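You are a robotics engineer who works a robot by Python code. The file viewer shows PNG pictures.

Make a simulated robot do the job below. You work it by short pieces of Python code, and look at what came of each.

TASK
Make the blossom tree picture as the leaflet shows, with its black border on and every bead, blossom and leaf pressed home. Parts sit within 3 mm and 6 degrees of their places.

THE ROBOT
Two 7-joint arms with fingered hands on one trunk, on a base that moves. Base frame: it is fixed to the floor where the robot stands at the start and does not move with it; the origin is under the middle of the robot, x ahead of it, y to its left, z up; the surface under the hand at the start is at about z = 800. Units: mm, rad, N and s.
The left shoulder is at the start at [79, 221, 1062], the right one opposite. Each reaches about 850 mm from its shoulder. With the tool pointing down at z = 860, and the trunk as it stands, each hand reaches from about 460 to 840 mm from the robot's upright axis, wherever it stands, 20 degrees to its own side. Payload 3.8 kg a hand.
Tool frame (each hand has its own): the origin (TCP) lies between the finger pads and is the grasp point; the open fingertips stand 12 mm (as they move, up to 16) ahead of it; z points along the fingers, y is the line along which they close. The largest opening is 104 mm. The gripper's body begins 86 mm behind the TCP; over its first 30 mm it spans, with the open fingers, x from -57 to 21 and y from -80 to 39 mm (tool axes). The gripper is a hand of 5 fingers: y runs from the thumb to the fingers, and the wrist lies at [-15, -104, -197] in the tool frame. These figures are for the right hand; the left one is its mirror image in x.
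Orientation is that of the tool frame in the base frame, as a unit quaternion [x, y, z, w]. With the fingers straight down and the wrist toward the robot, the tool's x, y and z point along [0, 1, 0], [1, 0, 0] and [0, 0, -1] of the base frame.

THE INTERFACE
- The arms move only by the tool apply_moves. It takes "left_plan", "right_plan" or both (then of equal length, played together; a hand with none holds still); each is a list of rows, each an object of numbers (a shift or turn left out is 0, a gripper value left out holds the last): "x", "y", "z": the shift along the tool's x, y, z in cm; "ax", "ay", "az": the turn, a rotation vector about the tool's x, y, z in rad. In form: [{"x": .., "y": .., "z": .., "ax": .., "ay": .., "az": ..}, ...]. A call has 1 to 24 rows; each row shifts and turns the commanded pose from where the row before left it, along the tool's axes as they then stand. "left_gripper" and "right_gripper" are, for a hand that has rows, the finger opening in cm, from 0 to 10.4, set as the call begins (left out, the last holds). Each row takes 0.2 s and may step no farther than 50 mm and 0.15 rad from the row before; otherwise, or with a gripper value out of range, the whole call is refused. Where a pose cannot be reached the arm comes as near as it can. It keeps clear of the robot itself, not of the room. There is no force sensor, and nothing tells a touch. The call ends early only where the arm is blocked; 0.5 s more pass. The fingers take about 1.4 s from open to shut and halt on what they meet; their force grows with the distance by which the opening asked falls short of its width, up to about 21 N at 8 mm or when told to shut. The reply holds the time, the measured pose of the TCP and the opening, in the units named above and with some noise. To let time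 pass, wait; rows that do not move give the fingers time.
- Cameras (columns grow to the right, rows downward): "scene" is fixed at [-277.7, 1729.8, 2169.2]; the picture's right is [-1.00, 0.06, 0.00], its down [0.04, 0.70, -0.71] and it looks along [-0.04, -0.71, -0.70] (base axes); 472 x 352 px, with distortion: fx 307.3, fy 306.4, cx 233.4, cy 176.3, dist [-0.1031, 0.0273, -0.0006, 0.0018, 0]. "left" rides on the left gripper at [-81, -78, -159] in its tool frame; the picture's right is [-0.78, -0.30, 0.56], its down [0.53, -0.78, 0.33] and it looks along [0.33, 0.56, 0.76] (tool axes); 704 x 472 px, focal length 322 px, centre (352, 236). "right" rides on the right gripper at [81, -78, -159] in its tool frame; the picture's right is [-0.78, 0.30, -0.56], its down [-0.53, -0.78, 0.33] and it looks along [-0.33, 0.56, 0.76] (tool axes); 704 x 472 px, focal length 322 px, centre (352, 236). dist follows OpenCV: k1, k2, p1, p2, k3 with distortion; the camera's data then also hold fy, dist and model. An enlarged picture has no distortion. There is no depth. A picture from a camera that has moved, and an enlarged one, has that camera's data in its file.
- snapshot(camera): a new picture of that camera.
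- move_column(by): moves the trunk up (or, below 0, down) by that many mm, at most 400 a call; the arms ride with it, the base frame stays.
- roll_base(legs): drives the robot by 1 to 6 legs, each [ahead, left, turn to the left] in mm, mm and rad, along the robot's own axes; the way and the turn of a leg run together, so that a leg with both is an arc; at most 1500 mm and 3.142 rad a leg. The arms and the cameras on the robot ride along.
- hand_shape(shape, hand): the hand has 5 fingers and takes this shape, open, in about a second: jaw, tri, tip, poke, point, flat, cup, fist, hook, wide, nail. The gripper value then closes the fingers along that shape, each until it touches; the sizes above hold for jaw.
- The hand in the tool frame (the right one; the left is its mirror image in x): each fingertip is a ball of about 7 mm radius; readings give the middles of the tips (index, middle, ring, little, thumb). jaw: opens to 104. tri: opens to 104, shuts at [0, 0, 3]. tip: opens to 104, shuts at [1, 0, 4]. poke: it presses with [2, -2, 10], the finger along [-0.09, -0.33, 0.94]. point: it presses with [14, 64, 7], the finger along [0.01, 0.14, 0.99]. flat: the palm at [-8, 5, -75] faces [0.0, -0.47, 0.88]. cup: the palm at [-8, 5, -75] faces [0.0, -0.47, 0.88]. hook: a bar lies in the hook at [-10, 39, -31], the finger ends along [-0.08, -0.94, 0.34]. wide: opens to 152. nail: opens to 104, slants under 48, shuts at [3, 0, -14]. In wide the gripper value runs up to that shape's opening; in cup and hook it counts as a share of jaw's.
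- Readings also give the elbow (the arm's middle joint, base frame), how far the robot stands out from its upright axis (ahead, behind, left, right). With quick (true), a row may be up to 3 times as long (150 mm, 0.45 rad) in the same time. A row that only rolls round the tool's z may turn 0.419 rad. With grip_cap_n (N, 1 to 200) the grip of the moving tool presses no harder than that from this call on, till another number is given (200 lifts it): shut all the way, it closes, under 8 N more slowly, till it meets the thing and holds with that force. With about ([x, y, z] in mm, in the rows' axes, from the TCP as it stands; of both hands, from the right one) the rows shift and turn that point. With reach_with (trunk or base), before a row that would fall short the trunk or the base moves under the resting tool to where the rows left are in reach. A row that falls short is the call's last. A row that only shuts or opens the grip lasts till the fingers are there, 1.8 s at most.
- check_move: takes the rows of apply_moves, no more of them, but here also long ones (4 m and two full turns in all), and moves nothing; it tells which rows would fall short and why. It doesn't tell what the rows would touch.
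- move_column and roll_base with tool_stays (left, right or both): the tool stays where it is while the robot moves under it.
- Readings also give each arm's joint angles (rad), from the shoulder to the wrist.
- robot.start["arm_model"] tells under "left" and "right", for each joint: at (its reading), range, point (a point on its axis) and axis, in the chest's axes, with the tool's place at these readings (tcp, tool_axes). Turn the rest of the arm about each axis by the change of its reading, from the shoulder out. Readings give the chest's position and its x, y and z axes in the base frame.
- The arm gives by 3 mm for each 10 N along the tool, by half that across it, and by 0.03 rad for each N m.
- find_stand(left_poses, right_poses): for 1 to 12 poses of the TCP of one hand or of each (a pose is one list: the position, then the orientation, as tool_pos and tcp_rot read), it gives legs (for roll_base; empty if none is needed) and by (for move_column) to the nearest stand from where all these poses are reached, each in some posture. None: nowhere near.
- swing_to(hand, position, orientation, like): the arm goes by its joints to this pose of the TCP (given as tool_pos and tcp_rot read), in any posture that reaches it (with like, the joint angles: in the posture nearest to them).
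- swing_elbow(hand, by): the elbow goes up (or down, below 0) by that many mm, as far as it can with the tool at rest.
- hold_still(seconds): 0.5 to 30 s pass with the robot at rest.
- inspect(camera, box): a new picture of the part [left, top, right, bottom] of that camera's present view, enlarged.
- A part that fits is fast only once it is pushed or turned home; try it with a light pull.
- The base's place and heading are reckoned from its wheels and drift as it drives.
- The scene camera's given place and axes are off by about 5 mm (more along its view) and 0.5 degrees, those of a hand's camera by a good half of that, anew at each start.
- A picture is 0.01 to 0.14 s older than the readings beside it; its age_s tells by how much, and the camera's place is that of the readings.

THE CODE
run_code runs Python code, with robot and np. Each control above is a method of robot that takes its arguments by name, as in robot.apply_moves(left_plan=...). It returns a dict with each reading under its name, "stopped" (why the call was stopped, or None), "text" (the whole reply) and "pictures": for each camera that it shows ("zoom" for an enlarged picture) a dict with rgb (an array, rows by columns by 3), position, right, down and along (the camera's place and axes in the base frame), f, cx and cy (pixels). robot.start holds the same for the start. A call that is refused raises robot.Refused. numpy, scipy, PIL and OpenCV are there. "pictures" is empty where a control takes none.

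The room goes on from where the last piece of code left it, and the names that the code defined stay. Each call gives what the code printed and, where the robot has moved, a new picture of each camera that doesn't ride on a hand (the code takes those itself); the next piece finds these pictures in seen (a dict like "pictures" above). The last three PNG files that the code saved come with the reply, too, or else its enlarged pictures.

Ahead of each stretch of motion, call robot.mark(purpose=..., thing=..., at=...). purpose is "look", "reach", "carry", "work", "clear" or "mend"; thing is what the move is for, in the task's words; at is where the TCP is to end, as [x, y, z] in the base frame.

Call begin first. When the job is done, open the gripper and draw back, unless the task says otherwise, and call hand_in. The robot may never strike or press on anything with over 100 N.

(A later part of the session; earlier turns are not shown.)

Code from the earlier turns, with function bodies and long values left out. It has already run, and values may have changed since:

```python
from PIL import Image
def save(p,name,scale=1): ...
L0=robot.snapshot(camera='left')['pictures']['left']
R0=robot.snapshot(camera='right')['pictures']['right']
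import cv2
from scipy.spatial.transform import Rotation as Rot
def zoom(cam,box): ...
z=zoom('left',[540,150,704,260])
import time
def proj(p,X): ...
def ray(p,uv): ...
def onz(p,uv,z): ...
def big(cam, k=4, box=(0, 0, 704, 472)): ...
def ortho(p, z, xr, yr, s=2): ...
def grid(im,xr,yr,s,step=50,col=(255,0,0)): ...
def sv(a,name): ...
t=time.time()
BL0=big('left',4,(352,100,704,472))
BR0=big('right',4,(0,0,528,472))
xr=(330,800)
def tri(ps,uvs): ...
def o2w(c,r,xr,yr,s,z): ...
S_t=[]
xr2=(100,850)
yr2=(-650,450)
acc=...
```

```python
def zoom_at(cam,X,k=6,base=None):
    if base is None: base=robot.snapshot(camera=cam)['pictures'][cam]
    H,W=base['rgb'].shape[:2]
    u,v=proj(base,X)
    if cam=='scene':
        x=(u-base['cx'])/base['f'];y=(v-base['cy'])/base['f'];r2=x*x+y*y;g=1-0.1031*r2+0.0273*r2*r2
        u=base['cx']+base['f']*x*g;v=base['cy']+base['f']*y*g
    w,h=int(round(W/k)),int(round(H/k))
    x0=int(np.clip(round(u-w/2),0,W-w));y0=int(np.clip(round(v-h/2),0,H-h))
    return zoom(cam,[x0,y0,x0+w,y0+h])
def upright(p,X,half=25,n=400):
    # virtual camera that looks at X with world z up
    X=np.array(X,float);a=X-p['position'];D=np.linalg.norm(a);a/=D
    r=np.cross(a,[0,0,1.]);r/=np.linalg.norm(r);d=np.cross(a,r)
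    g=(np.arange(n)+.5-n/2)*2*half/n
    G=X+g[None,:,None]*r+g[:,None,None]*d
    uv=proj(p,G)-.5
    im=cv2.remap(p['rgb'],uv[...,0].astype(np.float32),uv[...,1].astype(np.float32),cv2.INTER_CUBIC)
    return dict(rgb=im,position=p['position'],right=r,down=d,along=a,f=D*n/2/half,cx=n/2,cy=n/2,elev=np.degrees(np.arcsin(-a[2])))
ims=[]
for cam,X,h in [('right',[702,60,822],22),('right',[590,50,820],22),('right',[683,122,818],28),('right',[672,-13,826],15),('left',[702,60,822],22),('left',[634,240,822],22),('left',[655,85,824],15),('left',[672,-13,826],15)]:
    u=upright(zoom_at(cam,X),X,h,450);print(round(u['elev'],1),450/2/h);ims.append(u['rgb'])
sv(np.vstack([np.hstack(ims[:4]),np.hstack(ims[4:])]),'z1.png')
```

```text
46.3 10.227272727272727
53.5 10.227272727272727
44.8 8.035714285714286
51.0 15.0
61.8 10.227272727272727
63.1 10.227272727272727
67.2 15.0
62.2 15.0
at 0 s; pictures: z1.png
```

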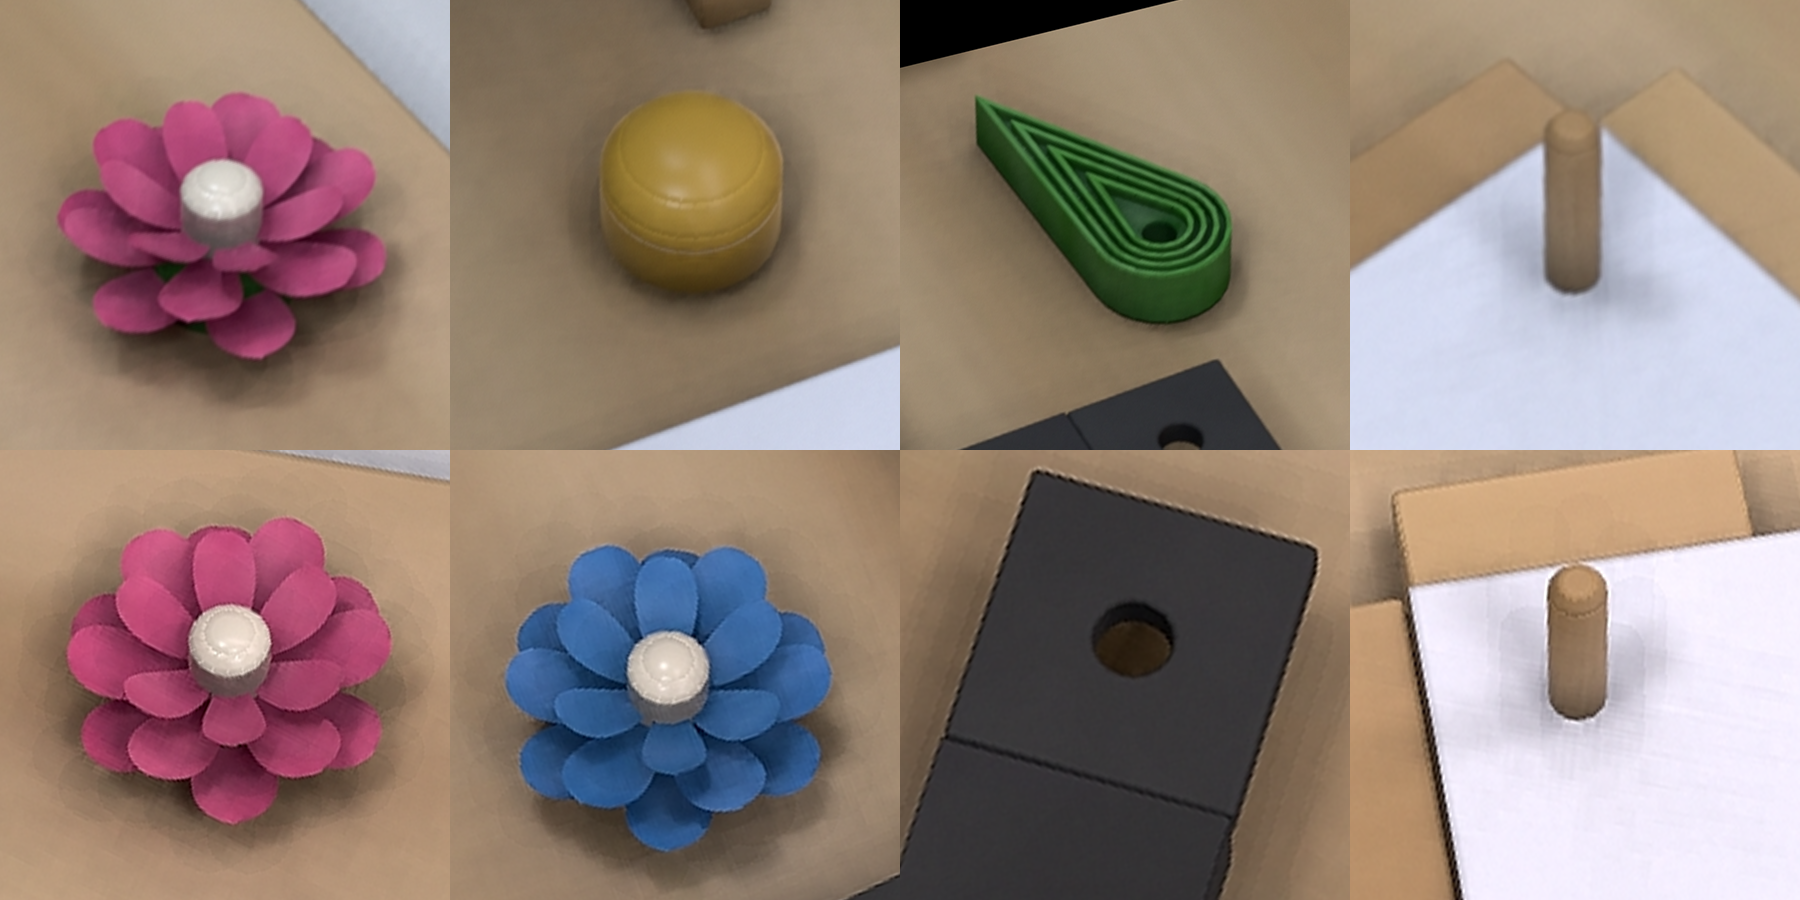

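```python
from scipy.optimize import least_squares
AM=robot.start['arm_model']
def fk(side,q,chest=None):
    m=AM[side];T=np.eye(4);pts=[]
    for i in range(7):
        a=np.array(m['axis'][i]);a=a/np.linalg.norm(a);p=np.array(m['point'][i])
        R=Rot.from_rotvec(a*(q[i]-m['at'][i])).as_matrix()
        pts.append(T[:3,:3]@p+T[:3,3])
        Ti=np.eye(4);Ti[:3,:3]=R;Ti[:3,3]=p-R@p;T=T@Ti
    P=T[:3,:3]@np.array(m['tcp'])+T[:3,3];R=T[:3,:3]@np.array(m['tool_axes']).T
    pts=np.array(pts)
    if chest is not None:
        cp,cR=chest;P=cp+cR@P;R=cR@R;pts=pts@cR.T+cp
    return P,R,pts
CH0=(np.array(robot.start['chest position']),np.array(robot.start['chest axes']).T)
print(fk('right',robot.start['right_joint angles'],CH0)[:2])
def Rdown(yaw):
    # tool y points along heading yaw, z down
    y=np.array([np.cos(yaw),np.sin(yaw),0]);z=np.array([0,0,-1.]);return np.stack([np.cross(y,z),y,z],1)
def ik(side,P,R,q0,chest,w=3.):
    rg=np.array(AM[side]['range']);mid=rg.mean(1);hw=(rg[:,1]-rg[:,0])/2
    def f(q):
        p,r,pts=fk(side,q,chest)
        return np.r_[p-P,300*Rot.from_matrix(R.T@r).as_rotvec(),w*((q-mid)/hw)**3]
    s=least_squares(f,np.clip(q0,rg[:,0]+1e-3,rg[:,1]-1e-3),bounds=(rg[:,0],rg[:,1]))
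    return s.x,np.linalg.norm(s.fun[:6]),np.minimum(s.x-rg[:,0],rg[:,1]-s.x),fk(side,s.x,chest)[2]
th=np.radians(-19.0);U=np.array([np.cos(th),np.sin(th),0]);V=np.array([-np.sin(th),np.cos(th),0])
def uv_(x,y): return round(x*U[0]+y*U[1]),round(x*V[0]+y*V[1])
for n,p in dict(FLpeg=(672,-13),FRpeg=(600,-214),s1far=(562,-297),s2far=(479,-497),s2mid=(362,-395),pink=(557,-350),sh1far=(655,85),sh1near=(452,155),sh2far=(688,178),sh2near=(484,249),leaf3=(470,290)).items(): print(n,uv_(*p))
poses={'right':[(470,-100,90),(470,-255,70),(485,5,90),(485,207,90),(330,5,0),(330,5,45),(640,5,0),(640,207,30),(330,207,60),(640,-150,0),(330,-180,0),(520,100,30)],
'left':[(490,295,-90),(490,392,-90),(640,105,0),(330,105,0),(330,207,-30),(640,207,0),(640,285,0),(350,427,-30),(450,100,-30),(450,100,-90)]}
for back,lat in [(0,100),(100,100),(160,100),(220,100)]:
    print('back',back)
    for side in poses:
        out=[]
        for u,v,yw in poses[side]:
            q,e,mg,pts=ik(side,np.array([u+back,v-lat,835.]),Rdown(np.radians(yw)),np.array(robot.start[side+'_joint angles']),CH0)
            out.append(f"{e:.0f}/{mg.min():.2f}j{mg.argmin()+1}")
        print(side,out)
```

```text
(array([ 450.09575571, -265.37151512, 1093.06431689]), array([[-3.42760722e-04,  9.99947407e-01, -1.77530806e-03],
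       [ 9.99999914e-01,  3.50873439e-04, -5.97808830e-04],
       [-6.12001239e-04, -1.77566788e-03, -9.99947370e-01]]))
FLpeg (640, 206)
FRpeg (637, -7)
s1far (628, -98)
s2far (615, -314)
s2mid (471, -256)
pink (641, -150)
sh1far (592, 294)
sh1near (377, 294)
sh2far (593, 392)
sh2near (377, 393)
leaf3 (350, 427)
back 0
right ['0/0.42j1', '0/0.62j5', '0/0.25j1', '61/0.00j1', '54/0.00j4', '46/0.00j4', '0/0.00j2', '114/0.00j1', '39/0.00j2', '0/0.25j2', '70/0.00j4', '0/0.00j2']
left ['0/0.70j6', '0/0.60j6', '0/0.69j6', '0/0.00j4', '61/0.00j4', '0/0.74j6', '0/0.79j6', '0/0.02j4', '0/0.29j4', '0/0.59j4']
back 100
right ['0/0.15j1', '0/0.28j1', '0/0.05j2', '103/0.00j1', '0/0.08j4', '0/0.15j4', '54/0.00j2', '164/0.00j1', '40/0.00j1', '0/0.01j2', '0/0.03j4', '26/0.00j1']
left ['0/0.59j6', '0/0.49j6', '0/0.48j2', '0/0.25j4', '0/0.08j4', '0/0.76j2', '0/0.88j6', '0/0.32j4', '0/0.65j4', '0/0.77j6']
back 160
right ['0/0.00j1', '0/0.55j6', '29/0.00j2', '134/0.00j1', '0/0.15j2', '0/0.29j2', '96/0.00j1', '200/0.00j1', '52/0.00j1', '40/0.00j1', '0/0.24j4', '58/0.00j1']
left ['0/0.50j6', '0/0.37j6', '22/0.16j4', '0/0.44j4', '0/0.30j4', '2/0.20j4', '0/0.43j4', '0/0.53j4', '0/0.87j6', '0/0.71j6']
back 220
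right ['38/0.00j2', '19/0.00j1', '73/0.00j2', '169/0.00j1', '0/0.09j2', '0/0.20j2', '140/0.00j1', '239/0.00j1', '71/0.00j1', '91/0.00j1', '0/0.47j4', '95/0.00j1']
left ['23/0.16j4', '38/0.16j4', '71/0.16j4', '0/0.60j6', '0/0.54j4', '52/0.16j4', '46/0.16j4', '0/0.76j4', '0/0.76j2', '0/0.42j4']
at 0 s; pictures: none, as the robot has not moved
```

```python
qL=np.array(robot.start['left_joint angles'])
for sg in [(1,1,1,1,1,1,1),(1,1,-1,1,-1,1,-1)]:
    print(fk('right',qL*np.array(sg),CH0)[0])
```

```text
[ 556.42107065 -175.30642732 1080.32866884]
[ 258.40425897 -656.29739552 1146.0628896 ]
at 0 s; pictures: none, as the robot has not moved
```

```python
qn=np.array([0.9,0.7,-0.8,1.6,0.9,-1.2,0.7])
for back,lat in [(60,100),(100,100),(130,100),(160,100),(130,130)]:
    print('back',back,lat)
    for side in poses:
        out=[]
        for u,v,yw in poses[side]:
            q,e,mg,pts=ik(side,np.array([u+back,v-lat,835.]),Rdown(np.radians(yw)),qn,CH0)
            out.append(f"{e:.0f}/{mg.min():.2f}j{mg.argmin()+1}")
            if back==130 and lat==100: print('   ',side,u,v,yw,q.round(2),pts[3].round())
        print(side,out)
```

```text
back 60 100
right ['0/0.65j6', '0/0.66j6', '0/0.72j6', '0/0.62j2', '12/0.00j4', '0/0.01j4', '0/0.79j6', '0/0.33j2', '0/0.40j4', '0/0.88j6', '25/0.00j4', '0/0.78j4']
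left ['0/0.64j6', '0/0.53j6', '0/0.63j2', '0/0.14j4', '13/0.00j4', '0/0.80j6', '0/0.84j6', '0/0.19j4', '0/0.50j4', '0/0.80j6']
back 100 100
right ['0/0.61j6', '0/0.63j6', '0/0.68j6', '0/0.52j2', '0/0.08j4', '0/0.15j4', '0/0.73j2', '11/0.08j2', '0/0.52j4', '0/0.91j6', '0/0.03j4', '0/0.88j6']
left ['0/0.59j6', '0/0.49j6', '0/0.48j2', '0/0.25j4', '0/0.08j4', '0/0.76j2', '0/0.88j6', '0/0.32j4', '0/0.65j4', '0/0.77j6']
back 130 100
    right 470 -100 90 [ 1.51  0.76 -1.14  1.22  1.88 -1.43 -1.19] [ 302. -403. 1003.]
    right 470 -255 70 [ 1.4   1.   -0.99  1.15  1.87 -1.41 -1.16] [ 250. -453. 1005.]
    right 485 5 90 [ 1.53  0.53 -1.15  1.16  1.78 -1.37 -1.04] [ 337. -346.  997.]
    right 485 207 90 [ 1.62  0.01 -1.24  0.79  1.69 -1.24 -0.9 ] [ 368. -196. 1014.]
    right 330 5 0 [ 1.73  0.9  -1.59  2.34  0.83 -1.47  1.48] [ 284. -431. 1044.]
    right 330 5 45 [ 1.37  1.06 -1.19  2.25  1.15 -1.08  0.4 ] [ 233. -463.  999.]
    right 640 5 0 [ 1.64  0.2  -1.25  0.76  0.9  -1.09  0.6 ] [ 368. -251. 1020.]
    right 640 207 30 [ 1.72 -0.31 -1.21  0.2   1.18 -0.85 -0.03] [ 348. -105. 1045.]
    right 330 207 60 [ 1.56  0.41 -1.4   1.89  1.1  -1.11  0.44] [ 351. -311.  995.]
    right 640 -150 0 [ 1.57  0.49 -1.1   0.86  0.97 -1.07  0.34] [ 345. -335. 1008.]
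    right 330 -180 0 [ 0.75  1.56 -0.61  2.38  0.97 -1.09  0.96] [ 110. -513. 1056.]
    right 520 100 30 [ 1.56  0.41 -1.3   1.4   1.04 -1.11  0.47] [ 352. -312.  999.]
right ['0/0.57j6', '0/0.59j6', '0/0.64j6', '0/0.41j2', '0/0.18j4', '0/0.26j4', '0/0.60j2', '34/0.09j2', '0/0.63j4', '0/0.82j4', '0/0.13j4', '0/0.81j2']
    left 490 295 -90 [ 1.54  0.68 -1.15  1.08  1.87 -1.46 -1.23] [ 318.  383. 1005.]
    left 490 392 -90 [ 1.57  0.76 -1.17  0.91  1.93 -1.57 -1.45] [ 306.  402. 1017.]
    left 640 105 0 [ 1.71 -0.13 -1.32  0.38  0.93 -1.02  0.6 ] [ 364.  154. 1039.]
    left 330 105 0 [ 1.9   0.54 -1.73  2.17  0.91 -1.49  1.7 ] [ 344.  346. 1078.]
    left 330 207 -30 [ 1.41  1.09 -1.26  2.32  0.98 -1.16  0.74] [ 231.  466. 1007.]
    left 640 207 0 [ 1.63  0.23 -1.24  0.79  0.9  -1.09  0.59] [ 367.  260. 1018.]
    left 640 285 0 [ 1.59  0.39 -1.17  0.87  0.93 -1.08  0.47] [ 355.  307. 1010.]
    left 350 427 -30 [ 0.95  1.65 -0.83  2.1   1.61 -0.8  -0.07] [  94.  514. 1075.]
    left 450 100 -30 [ 1.56  0.56 -1.36  1.74  0.98 -1.16  0.68] [ 336.  351. 1002.]
    left 450 100 -90 [ 1.52  0.43 -1.19  1.3   1.7  -1.27 -0.81] [347. 317. 990.]
left ['0/0.55j6', '0/0.44j6', '0/0.27j2', '0/0.34j4', '0/0.19j4', '0/0.63j2', '0/0.79j2', '0/0.42j4', '0/0.78j4', '0/0.74j6']
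back 160 100
right ['0/0.53j6', '0/0.55j6', '0/0.60j6', '1/0.17j2', '0/0.28j4', '0/0.37j4', '4/0.18j4', '57/0.10j2', '0/0.74j4', '0/0.40j4', '0/0.24j4', '0/0.73j2']
left ['0/0.50j6', '0/0.37j6', '22/0.16j4', '0/0.44j4', '0/0.30j4', '2/0.20j4', '0/0.43j4', '0/0.53j4', '0/0.87j6', '0/0.71j6']
back 130 130
right ['0/0.54j6', '0/0.55j6', '0/0.62j6', '0/0.51j2', '0/0.14j4', '0/0.25j4', '0/0.67j2', '24/0.13j2', '0/0.56j4', '0/0.79j4', '0/0.17j4', '0/0.89j2']
left ['0/0.58j6', '0/0.48j6', '7/0.13j2', '0/0.41j4', '0/0.21j4', '0/0.55j2', '0/0.74j2', '0/0.37j4', '0/0.83j4', '0/0.75j2']
at 0 s; pictures: none, as the robot has not moved
```

```python
robot.mark(purpose='reach',thing='long black border strip',at=[277,-270,1094])
r=robot.roll_base(legs=[[-82,117,-0.338]])
print(r['text'])
L1=robot.snapshot(camera='left')['pictures']['left'];R1=robot.snapshot(camera='right')['pictures']['right']
sv(np.hstack([L1['rgb'],R1['rgb']]),'a.png')
z=zoom('scene',[70,58,150,118]);save(z,'z1.png',3)
```

```text
clock: 2.1
left_tool_pos: [523.0, 111.8, 1080.8]
left_tcp_rot: [0.814, 0.581, 0.0, -0.001]
left_width: 103.7
left_shape: jaw
left_fingertips: [[-5.6, 57.6, 3.5], [11.4, 58.6, 4.2], [28.0, 59.7, 0.1], [43.5, 56.7, -19.3], [0.3, -58.4, 1.9]]
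left_joint angles: [1.599, 0.595, -0.611, 1.803, 0.923, -2.011, 0.712]
left_elbow: [372.4, 370.9, 1033.0]
right_tool_pos: [279.7, -268.0, 1093.7]
right_tcp_rot: [0.814, 0.581, -0.001, -0.001]
right_width: 103.7
right_shape: jaw
right_fingertips: [[6.1, 57.8, 2.8], [-11.5, 59.6, 4.6], [-29.0, 58.1, 0.0], [-43.2, 56.7, -18.9], [0.2, -59.0, 1.3]]
right_joint angles: [0.319, 2.037, 0.515, 2.119, 1.857, -1.285, 0.75]
right_elbow: [-126.3, -349.9, 1207.0]
trunk travel left (down, up): [-150.0, 306.0]
robot x, y, heading: [-60.4, 122.8, -0.332]
stands out: [633.0, 385.0, 449.0, 555.0]
chest position: [-22.0, 114.2, 1072.1]
chest axes: [[0.9176, -0.3141, -0.2435], [0.324, 0.9461, 0.0004], [0.2302, -0.0793, 0.9699]]
at 2 s; pictures: scene, a.png, z1.png
```

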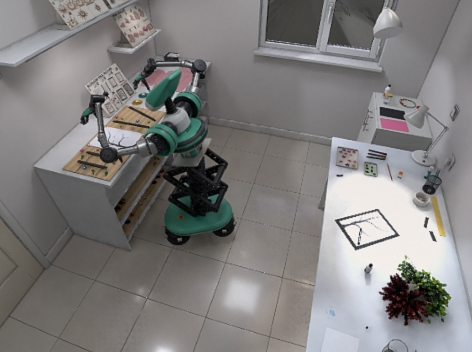

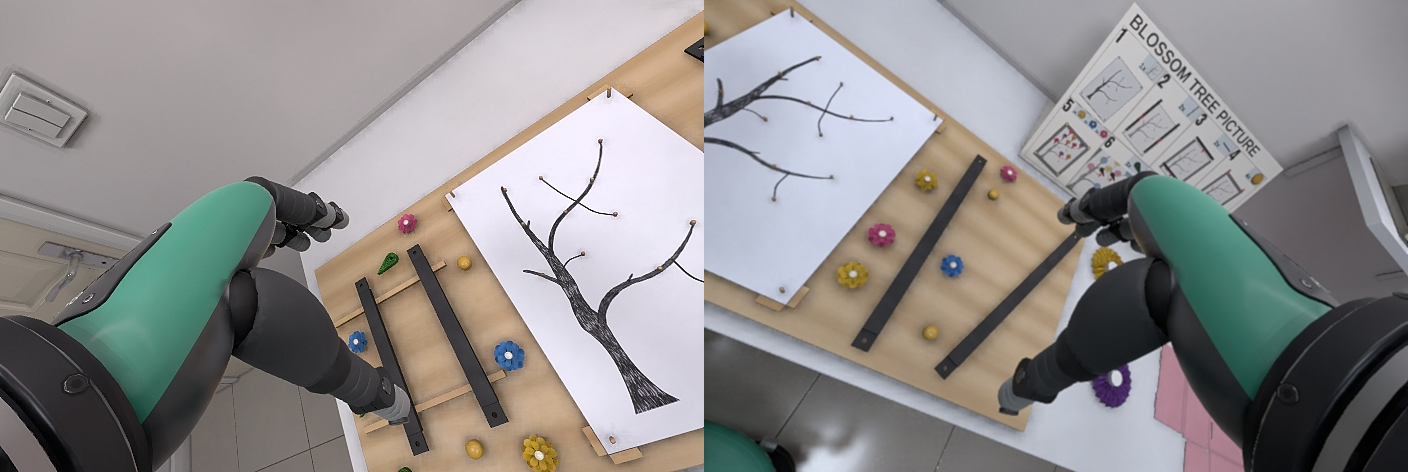

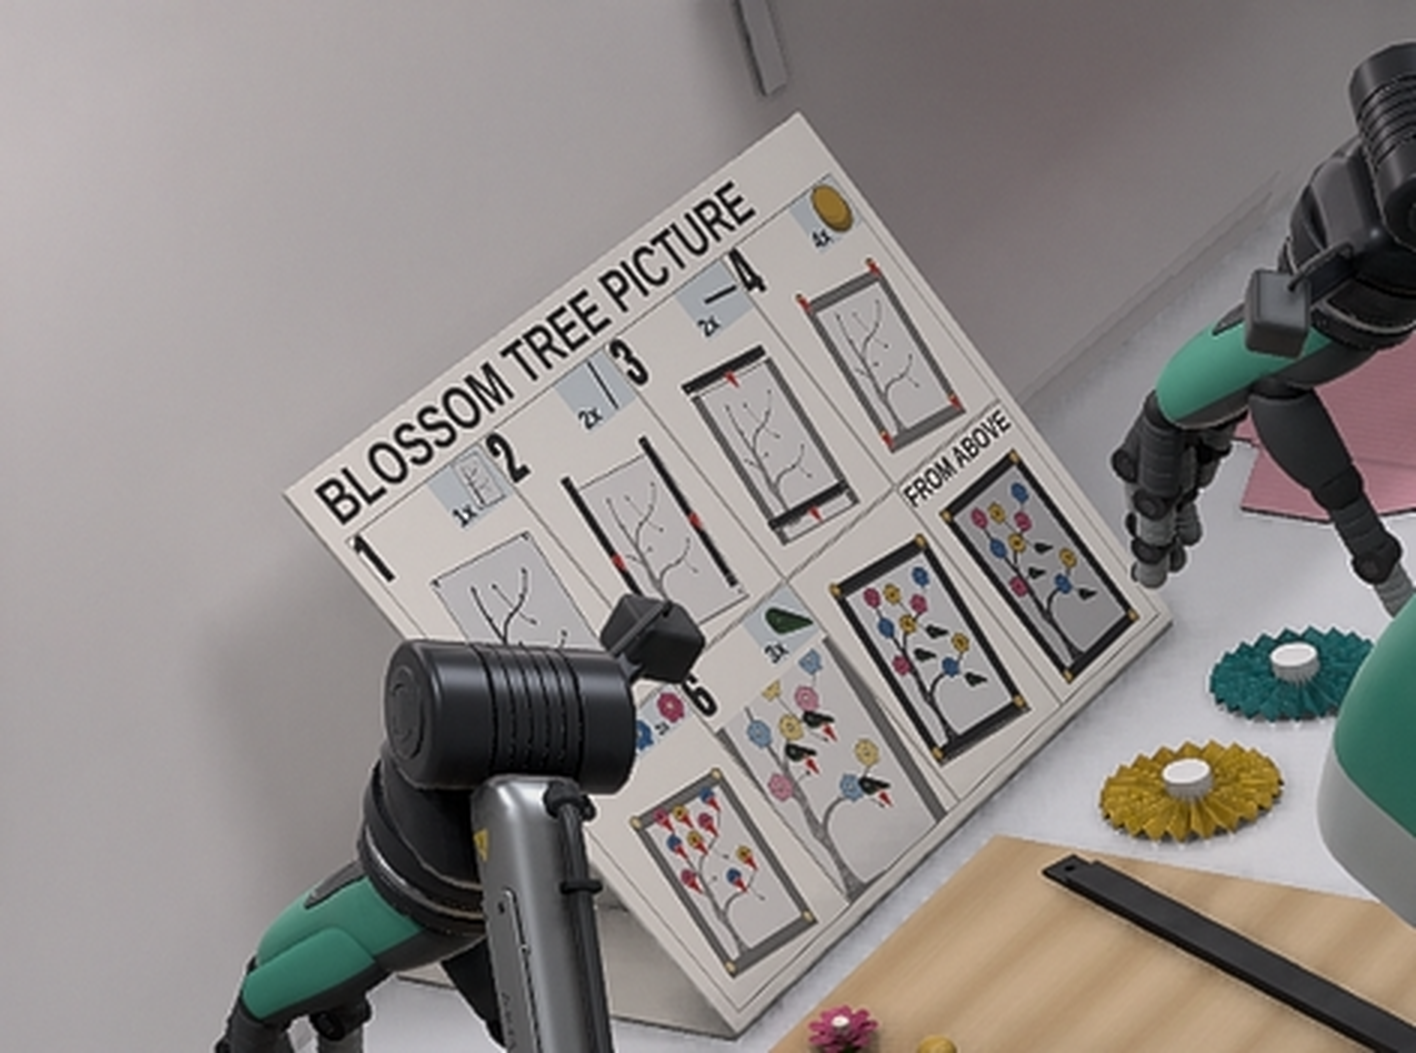

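```python
for i in range(4):
    s=robot.snapshot(camera='left');p=s['pictures']['left']
    print(list(s.keys()) if i==0 else '',p['position'],p['along'],p['right'])
print(s['text'])
BL1=big('left',4,(352,0,704,472));BR1=big('right',4,(0,0,600,472))
# table frame: a = ahead (U), b = left (V)
def T2W(u,v,z): return u*U+v*V+np.array([0,0,z])
def W2T(X): X=np.asarray(X,float); return np.stack([X@U,X@V,X[...,2]],-1)
def orthoT(p,z,ur,vr,s=2,interp=cv2.INTER_LINEAR):
    us=ur[1]-(np.arange(int((ur[1]-ur[0])*s))+.5)/s; vs=vr[1]-(np.arange(int((vr[1]-vr[0])*s))+.5)/s
    Vv,Uu=np.meshgrid(vs,us)
    uv=proj(p,Uu[...,None]*U+Vv[...,None]*V+np.array([0,0,z]))-0.5
    return cv2.remap(p['rgb'],uv[...,0].astype(np.float32),uv[...,1].astype(np.float32),interp)
sv(grid(orthoT(BL1,820,(270,700),(-150,500),2.4),(270,700),(-150,500),2.4),'o1.png')
sv(grid(orthoT(BR1,820,(270,700),(-380,270),2.4),(270,700),(-380,270),2.4),'o2.png')
sv(BR1['rgb'][0:900,1250:2400],'z1.png')
```

```text
['stopped', 'text', 'taken', 'pictures'] [ 422.8   61.3 1240. ] [ 0.6326  0.1369 -0.7623] [-0.5308 -0.6401 -0.5554]
 [ 422.8   61.3 1240. ] [ 0.6326  0.1369 -0.7623] [-0.5308 -0.6401 -0.5554]
 [ 422.8   61.3 1240. ] [ 0.6326  0.1369 -0.7623] [-0.5308 -0.6401 -0.5554]
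 [ 422.8   61.3 1240. ] [ 0.6326  0.1369 -0.7623] [-0.5308 -0.6401 -0.5554]
taken
at 2 s; pictures: o1.png, o2.png, z1.png
```

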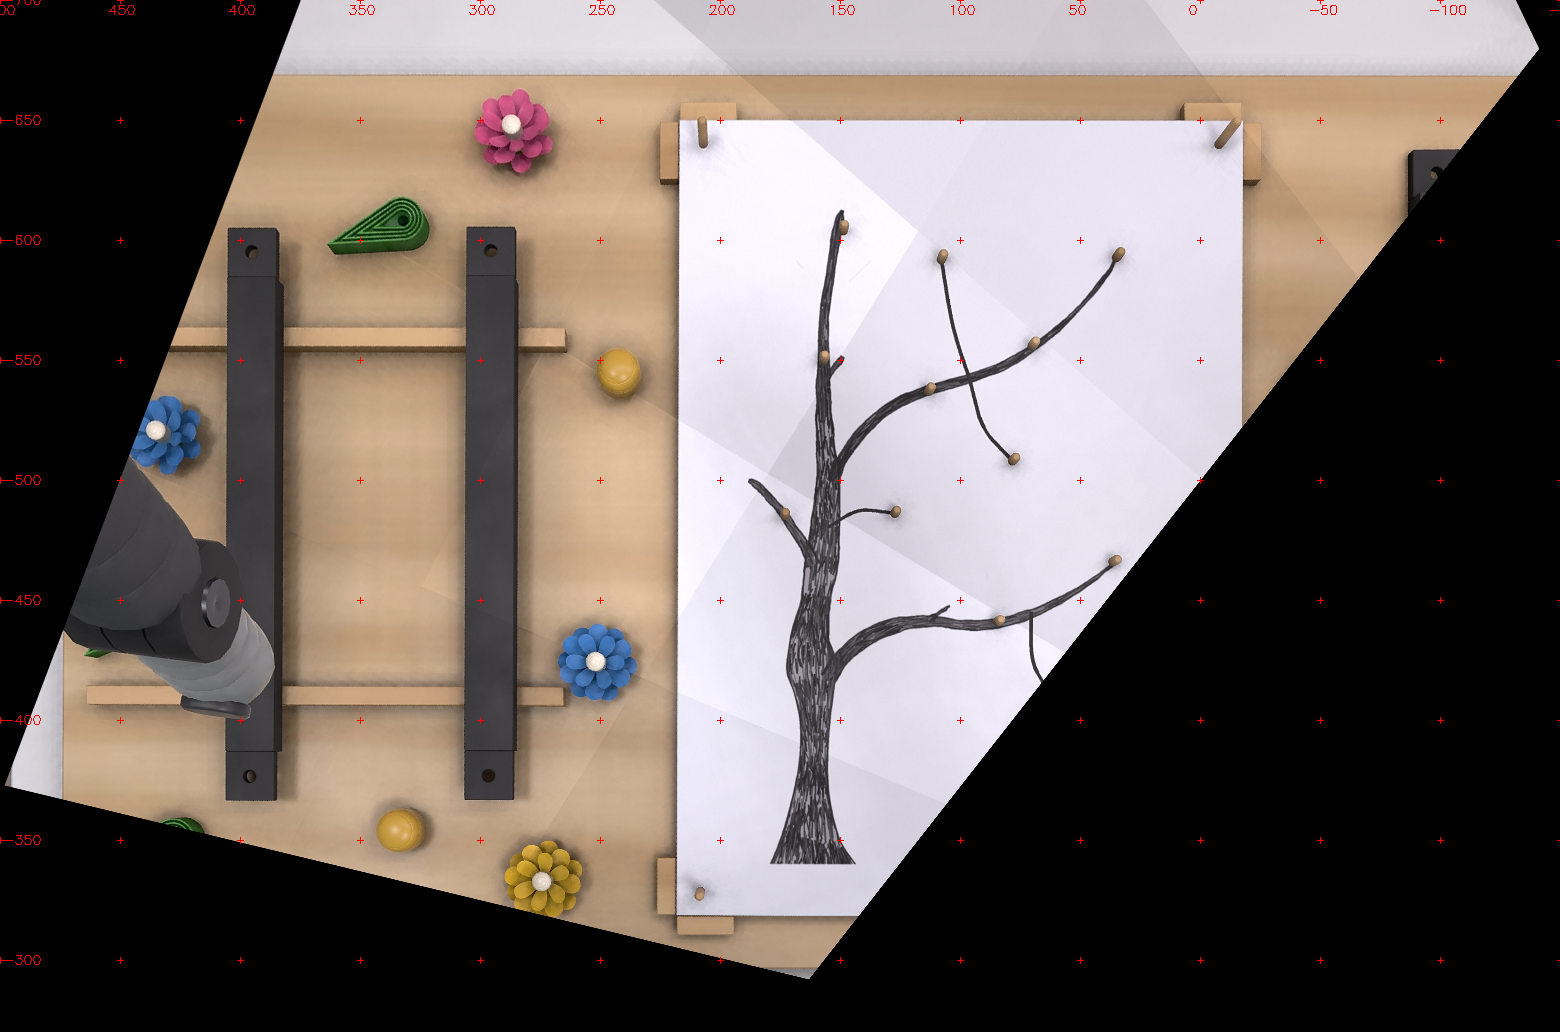

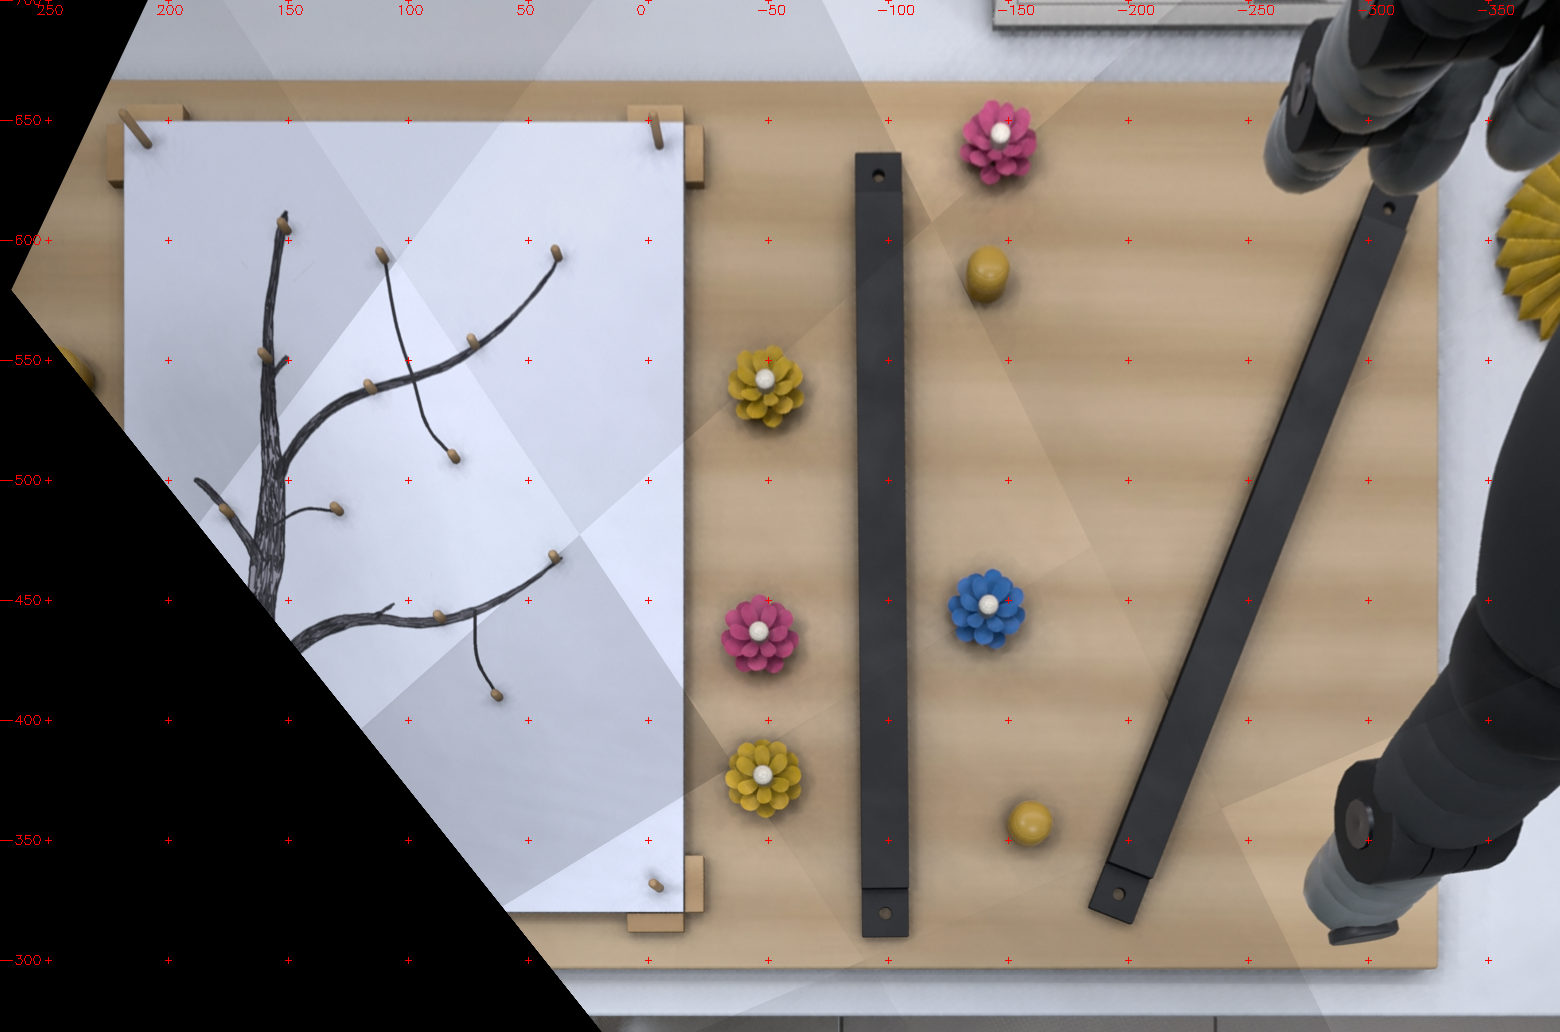

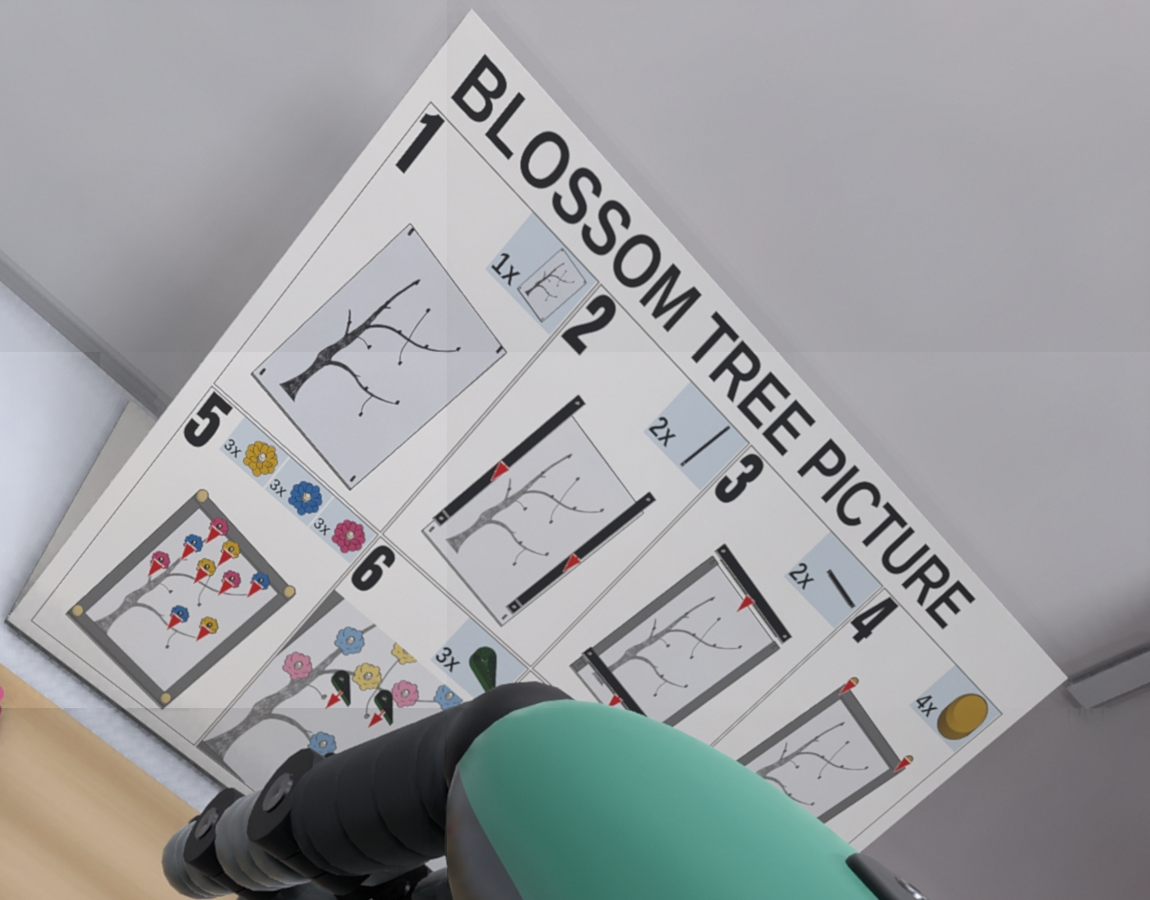

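```python
def camR(p): return np.stack([p['right'],p['down'],p['along']],1)
def toolpose(r,side): return np.array(r[side+'_tool_pos'],float),Rot.from_quat(r[side+'_tcp_rot']).as_matrix()
rs=[r]
ps=[(L1,R1)]
for i in range(3):
    rr=robot.hold_still(seconds=0.5);rs.append(rr)
    ps.append((robot.snapshot(camera='left')['pictures']['left'],robot.snapshot(camera='right')['pictures']['right']))
for rr,pp in zip(rs,ps):
    for side,p in zip(['left','right'],pp):
        P,R=toolpose(rr,side)
        print(side,P,rr[side+'_tcp_rot'],p['position'],p['along'],(R.T@(p['position']-P)).round(2),(R.T@camR(p)).T.round(4).ravel())
    print(rr['chest position'],rr['robot x, y, heading'])
print(robot.check_move(right_plan=[{'z':1}]))
```

```text
left [ 523.   111.8 1080.8] [0.814, 0.581, 0.0, -0.001] [ 422.8   61.3 1240. ] [ 0.6326  0.1369 -0.7623] [ -80.14  -78.61 -159.17] [-0.7785 -0.2931  0.555   0.5313 -0.7785  0.3342  0.3342  0.555   0.7618]
right [ 279.7 -268.  1093.7] [0.814, 0.581, -0.001, -0.001] [ 231.7 -166.6 1251.6] [ 0.4178 -0.4959 -0.7613] [  80.22  -78.79 -157.72] [-0.7755  0.2965 -0.5575 -0.5365 -0.7748  0.3344 -0.3328  0.5584  0.7599]
[-22.0, 114.2, 1072.1] [-60.4, 122.8, -0.332]
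left [ 522.7  112.  1081. ] [0.814, 0.581, 0.0, 0.0] [ 422.5   61.5 1240.2] [ 0.6327  0.1367 -0.7622] [ -80.32  -78.35 -159.2 ] [-0.778  -0.2937  0.5554  0.5316 -0.779   0.3326  0.3349  0.5539  0.7622]
right [ 279.8 -267.8 1093.7] [0.814, 0.581, -0.001, 0.0] [ 231.7 -166.4 1251.6] [ 0.4179 -0.4961 -0.7611] [  80.01  -78.63 -157.94] [-0.7759  0.2973 -0.5563 -0.5363 -0.7753  0.3338 -0.3321  0.5573  0.761 ]
[-22.2, 114.4, 1072.1] [-60.3, 122.7, -0.332]
left [ 522.7  112.  1081. ] [0.814, 0.581, 0.0, 0.0] [ 422.4   61.6 1240.2] [ 0.6327  0.1367 -0.7623] [ -80.26  -78.48 -159.2 ] [-0.778  -0.2938  0.5553  0.5315 -0.779   0.3327  0.3349  0.5539  0.7623]
right [ 279.7 -267.7 1093.8] [0.814, 0.581, -0.001, 0.0] [ 231.7 -166.3 1251.7] [ 0.418  -0.4962 -0.761 ] [  80.04  -78.53 -157.94] [-0.7759  0.2973 -0.5564 -0.5363 -0.7751  0.3338 -0.3322  0.5575  0.7609]
[-22.2, 114.5, 1072.1] [-60.3, 122.7, -0.332]
left [ 522.6  112.1 1081. ] [0.814, 0.581, 0.0, 0.0] [ 422.4   61.6 1240.2] [ 0.6327  0.1366 -0.7622] [ -80.32  -78.35 -159.2 ] [-0.778  -0.2938  0.5553  0.5316 -0.779   0.3327  0.3348  0.554   0.7622]
right [ 279.7 -267.7 1093.8] [0.814, 0.581, -0.001, 0.0] [ 231.6 -166.2 1251.7] [ 0.418  -0.4961 -0.761 ] [  80.1   -78.66 -157.94] [-0.7759  0.2972 -0.5564 -0.5363 -0.7751  0.3339 -0.3321  0.5574  0.7609]
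[-22.2, 114.6, 1072.1] [-60.3, 122.7, -0.332]
{'stopped': None, 'text': 'every row is in reach\nright fingertips at the last pose, as now bent (base frame): [[336.0, -282.0, 1081.0], [331.0, -298.0, 1080.0], [326.0, -314.0, 1084.0], [319.0, -328.0, 1103.0], [223.0, -249.0, 1082.0]]', 'every row is in reach': '', 'right fingertips at the last pose, as now bent (base frame)': [[336.0, -282.0, 1081.0], [331.0, -298.0, 1080.0], [326.0, -314.0, 1084.0], [319.0, -328.0, 1103.0], [223.0, -249.0, 1082.0]], 'pictures': {}}
at 4 s; pictures: scene
```

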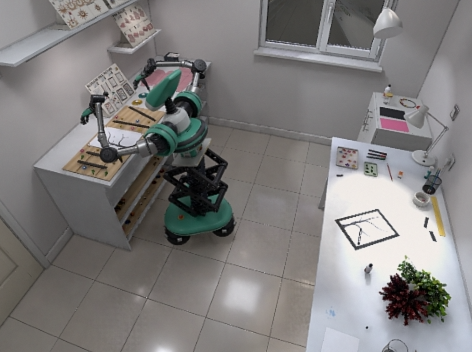

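```python
VIEWS=[]
def rel(r,side,p):
    P,R=toolpose(r,side); return R.T@(p['position']-P),R.T@camR(p)
EXT={'left':[rel(robot.start,'left',L0)]+[rel(a,'left',b[0]) for a,b in zip(rs,ps)],'right':[rel(robot.start,'right',R0)]+[rel(a,'right',b[1]) for a,b in zip(rs,ps)]}
robot.mark(purpose='reach',thing='long black border strip',at=T2W(473,-97,824).round().tolist())
r=robot.hand_shape(shape='tri',hand='right')
print(r['text'])
def chest(r): return np.array(r['chest position']),np.array(r['chest axes']).T
def Rt(yawdeg): return Rdown(th+np.radians(yawdeg))
q,e,mg,pts=ik('right',T2W(473,-97,900),Rt(90),qn,chest(r));print(q.round(2),e,mg.round(2),W2T(pts).round())
q0=np.array(r['right_joint angles'])
for t in np.linspace(0,1,9):
    P,R,pts=fk('right',q0+(q-q0)*t,chest(r));print(W2T(P).round(),W2T(R[:,2]).round(2),W2T(pts[3]).round())
R2=robot.snapshot(camera='right')['pictures']['right'];save(R2,'a.png',2)
```

```text
clock: 4.5
left_tool_pos: [522.6, 112.1, 1081.0]
left_tcp_rot: [0.814, 0.581, 0.0, 0.0]
left_width: 103.7
left_shape: jaw
left_fingertips: [[-5.6, 57.6, 3.5], [11.4, 58.6, 4.2], [28.0, 59.7, 0.1], [43.5, 56.7, -19.3], [0.3, -58.4, 1.9]]
left_joint angles: [1.599, 0.595, -0.611, 1.803, 0.923, -2.011, 0.712]
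left_elbow: [372.4, 370.9, 1033.0]
right_tool_pos: [279.7, -267.6, 1093.9]
right_tcp_rot: [0.814, 0.581, -0.001, 0.0]
right_width: 102.0
right_shape: tri
right_fingertips: [[9.6, 57.4, 2.8], [-8.6, 59.0, 3.6], [-25.4, -7.1, -50.0], [-36.6, -8.0, -55.7], [0.2, -59.0, 1.3]]
right_joint angles: [0.319, 2.037, 0.515, 2.119, 1.855, -1.283, 0.75]
right_elbow: [-125.9, -353.0, 1209.4]
trunk travel left (down, up): [-150.0, 306.0]
robot x, y, heading: [-60.3, 122.7, -0.332]
stands out: [633.0, 385.0, 449.0, 555.0]
chest position: [-22.3, 114.6, 1072.2]
chest axes: [[0.9178, -0.3141, -0.243], [0.3239, 0.9461, 0.0], [0.2299, -0.0787, 0.97]]
[ 1.62  0.87 -1.18  1.39  1.96 -1.47 -1.06] 0.014216852163628996 [1.35 1.27 1.39 1.13 0.9  0.54 1.94] [[ -20.  -51. 1063.]
 [ -20. -120. 1063.]
 [  36. -186. 1052.]
 [ 189. -324. 1033.]
 [ 295. -302. 1050.]
 [ 488. -201. 1097.]
 [ 488. -168. 1053.]]
[ 352. -163. 1095.] [ 0. -0. -1.] [  -4. -374. 1209.]
[ 358. -219. 1087.] [-0.02  0.07 -1.  ] [ -15. -394. 1167.]
[ 365. -256. 1062.] [-0.05  0.14 -0.99] [ -12. -407. 1123.]
[ 377. -269. 1027.] [-0.08  0.19 -0.98] [   4. -412. 1082.]
[ 395. -260.  990.] [-0.1   0.21 -0.97] [  31. -409. 1048.]
[ 416. -231.  956.] [-0.12  0.2  -0.97] [  68. -397. 1025.]
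[ 438. -188.  930.] [-0.11  0.16 -0.98] [ 109. -379. 1014.]
[ 457. -141.  911.] [-0.07  0.09 -0.99] [ 151. -354. 1017.]
[473. -97. 900.] [ 0.  0. -1.] [ 189. -324. 1033.]
at 5 s; pictures: scene, a.png
```

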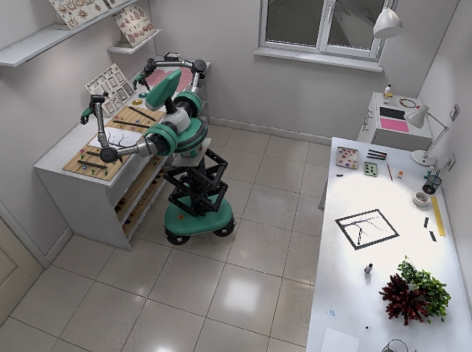

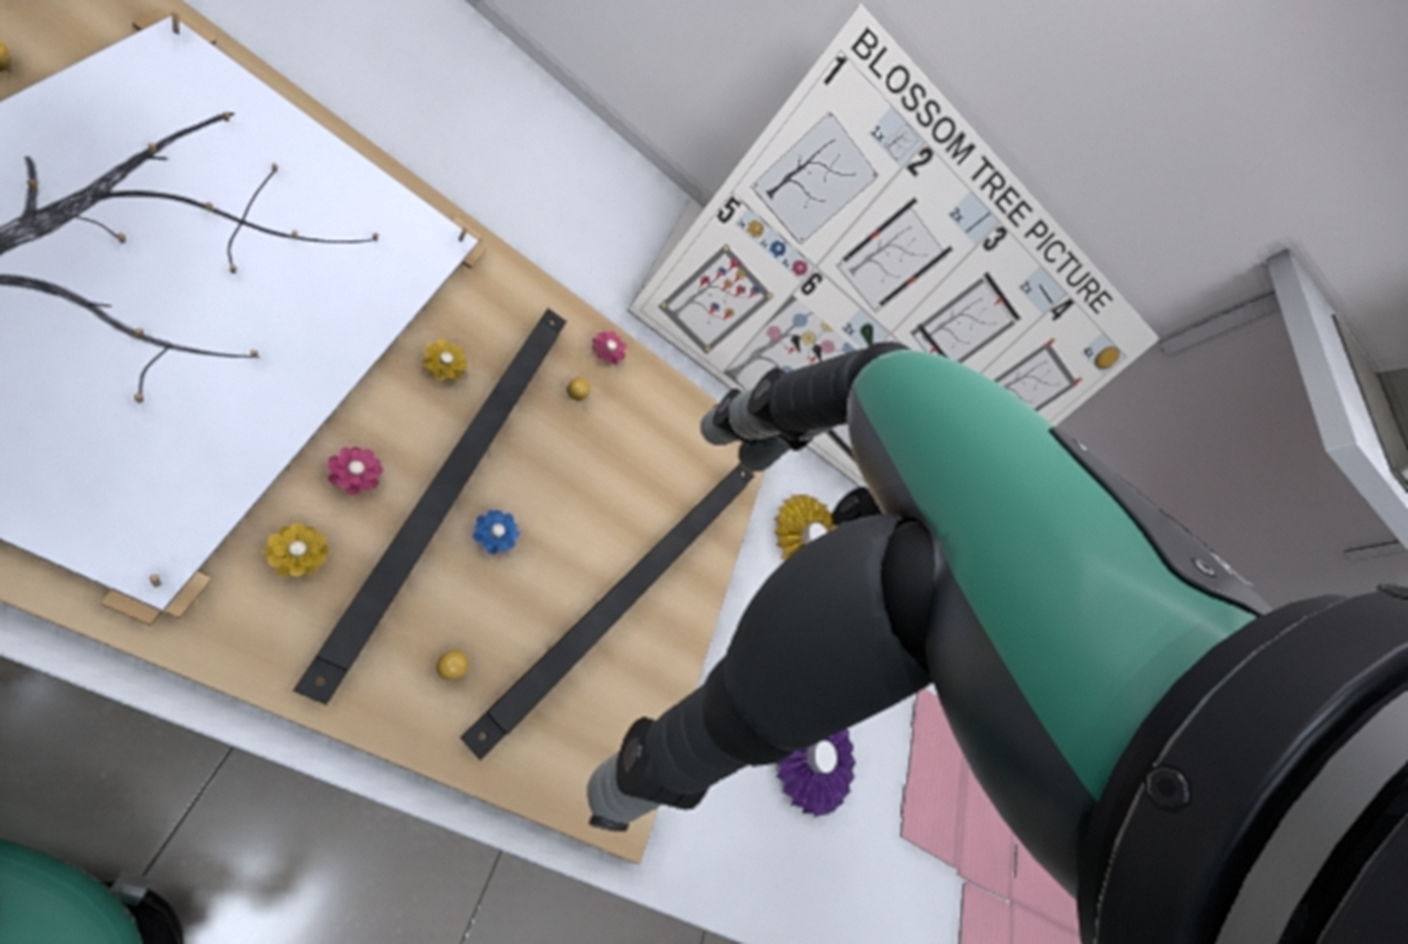

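```python
BL2=big('left',4,(352,60,704,472));BR2=big('right',4,(0,0,420,440))
def quat(R): return Rot.from_matrix(R).as_quat().tolist()
r=robot.swing_to(hand='right',position=T2W(473,-97.5,890).tolist(),orientation=quat(Rt(90.5)),like=q.tolist())
print(r['text'])
print(T2W(473,-97.5,890),quat(Rt(90.5)))
def both(name='a.png',scale=1):
    a=robot.snapshot(camera='left')['pictures']['left'];b=robot.snapshot(camera='right')['pictures']['right']
    im=np.hstack([a['rgb'],b['rgb']]);sv(im,name);return a,b
a,b=both()
```

```text
clock: 7.6
left_tool_pos: [522.4, 112.7, 1080.6]
left_tcp_rot: [0.814, 0.581, 0.0, 0.0]
left_width: 103.7
left_shape: jaw
left_fingertips: [[-5.6, 57.6, 3.5], [11.4, 58.6, 4.2], [28.0, 59.7, 0.1], [43.5, 56.7, -19.3], [0.3, -58.4, 1.9]]
left_joint angles: [1.602, 0.59, -0.606, 1.801, 0.92, -2.016, 0.71]
left_elbow: [374.6, 369.5, 1032.0]
right_tool_pos: [415.8, -245.4, 890.8]
right_tcp_rot: [0.159, 0.987, -0.001, -0.002]
right_width: 102.0
right_shape: tri
right_fingertips: [[9.6, 57.4, 2.8], [-8.6, 59.0, 3.6], [-25.0, -7.1, -55.7], [-37.2, -7.6, -61.4], [-0.2, -60.2, 1.5]]
right_joint angles: [1.553, 0.845, -1.094, 1.381, 1.913, -1.499, -1.063]
right_elbow: [76.1, -364.5, 1015.1]
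trunk travel left (down, up): [-150.0, 306.0]
robot x, y, heading: [-60.3, 122.7, -0.332]
stands out: [639.0, 385.0, 448.0, 497.0]
chest position: [-22.3, 113.2, 1070.7]
chest axes: [[0.9174, -0.314, -0.2446], [0.3239, 0.9461, 0.0001], [0.2313, -0.0793, 0.9696]]
[ 415.4873912  -246.18179818  890.        ] [0.16074256560382608, 0.9869963665602319, 0.0, 0.0]
at 8 s; pictures: scene, a.png
```

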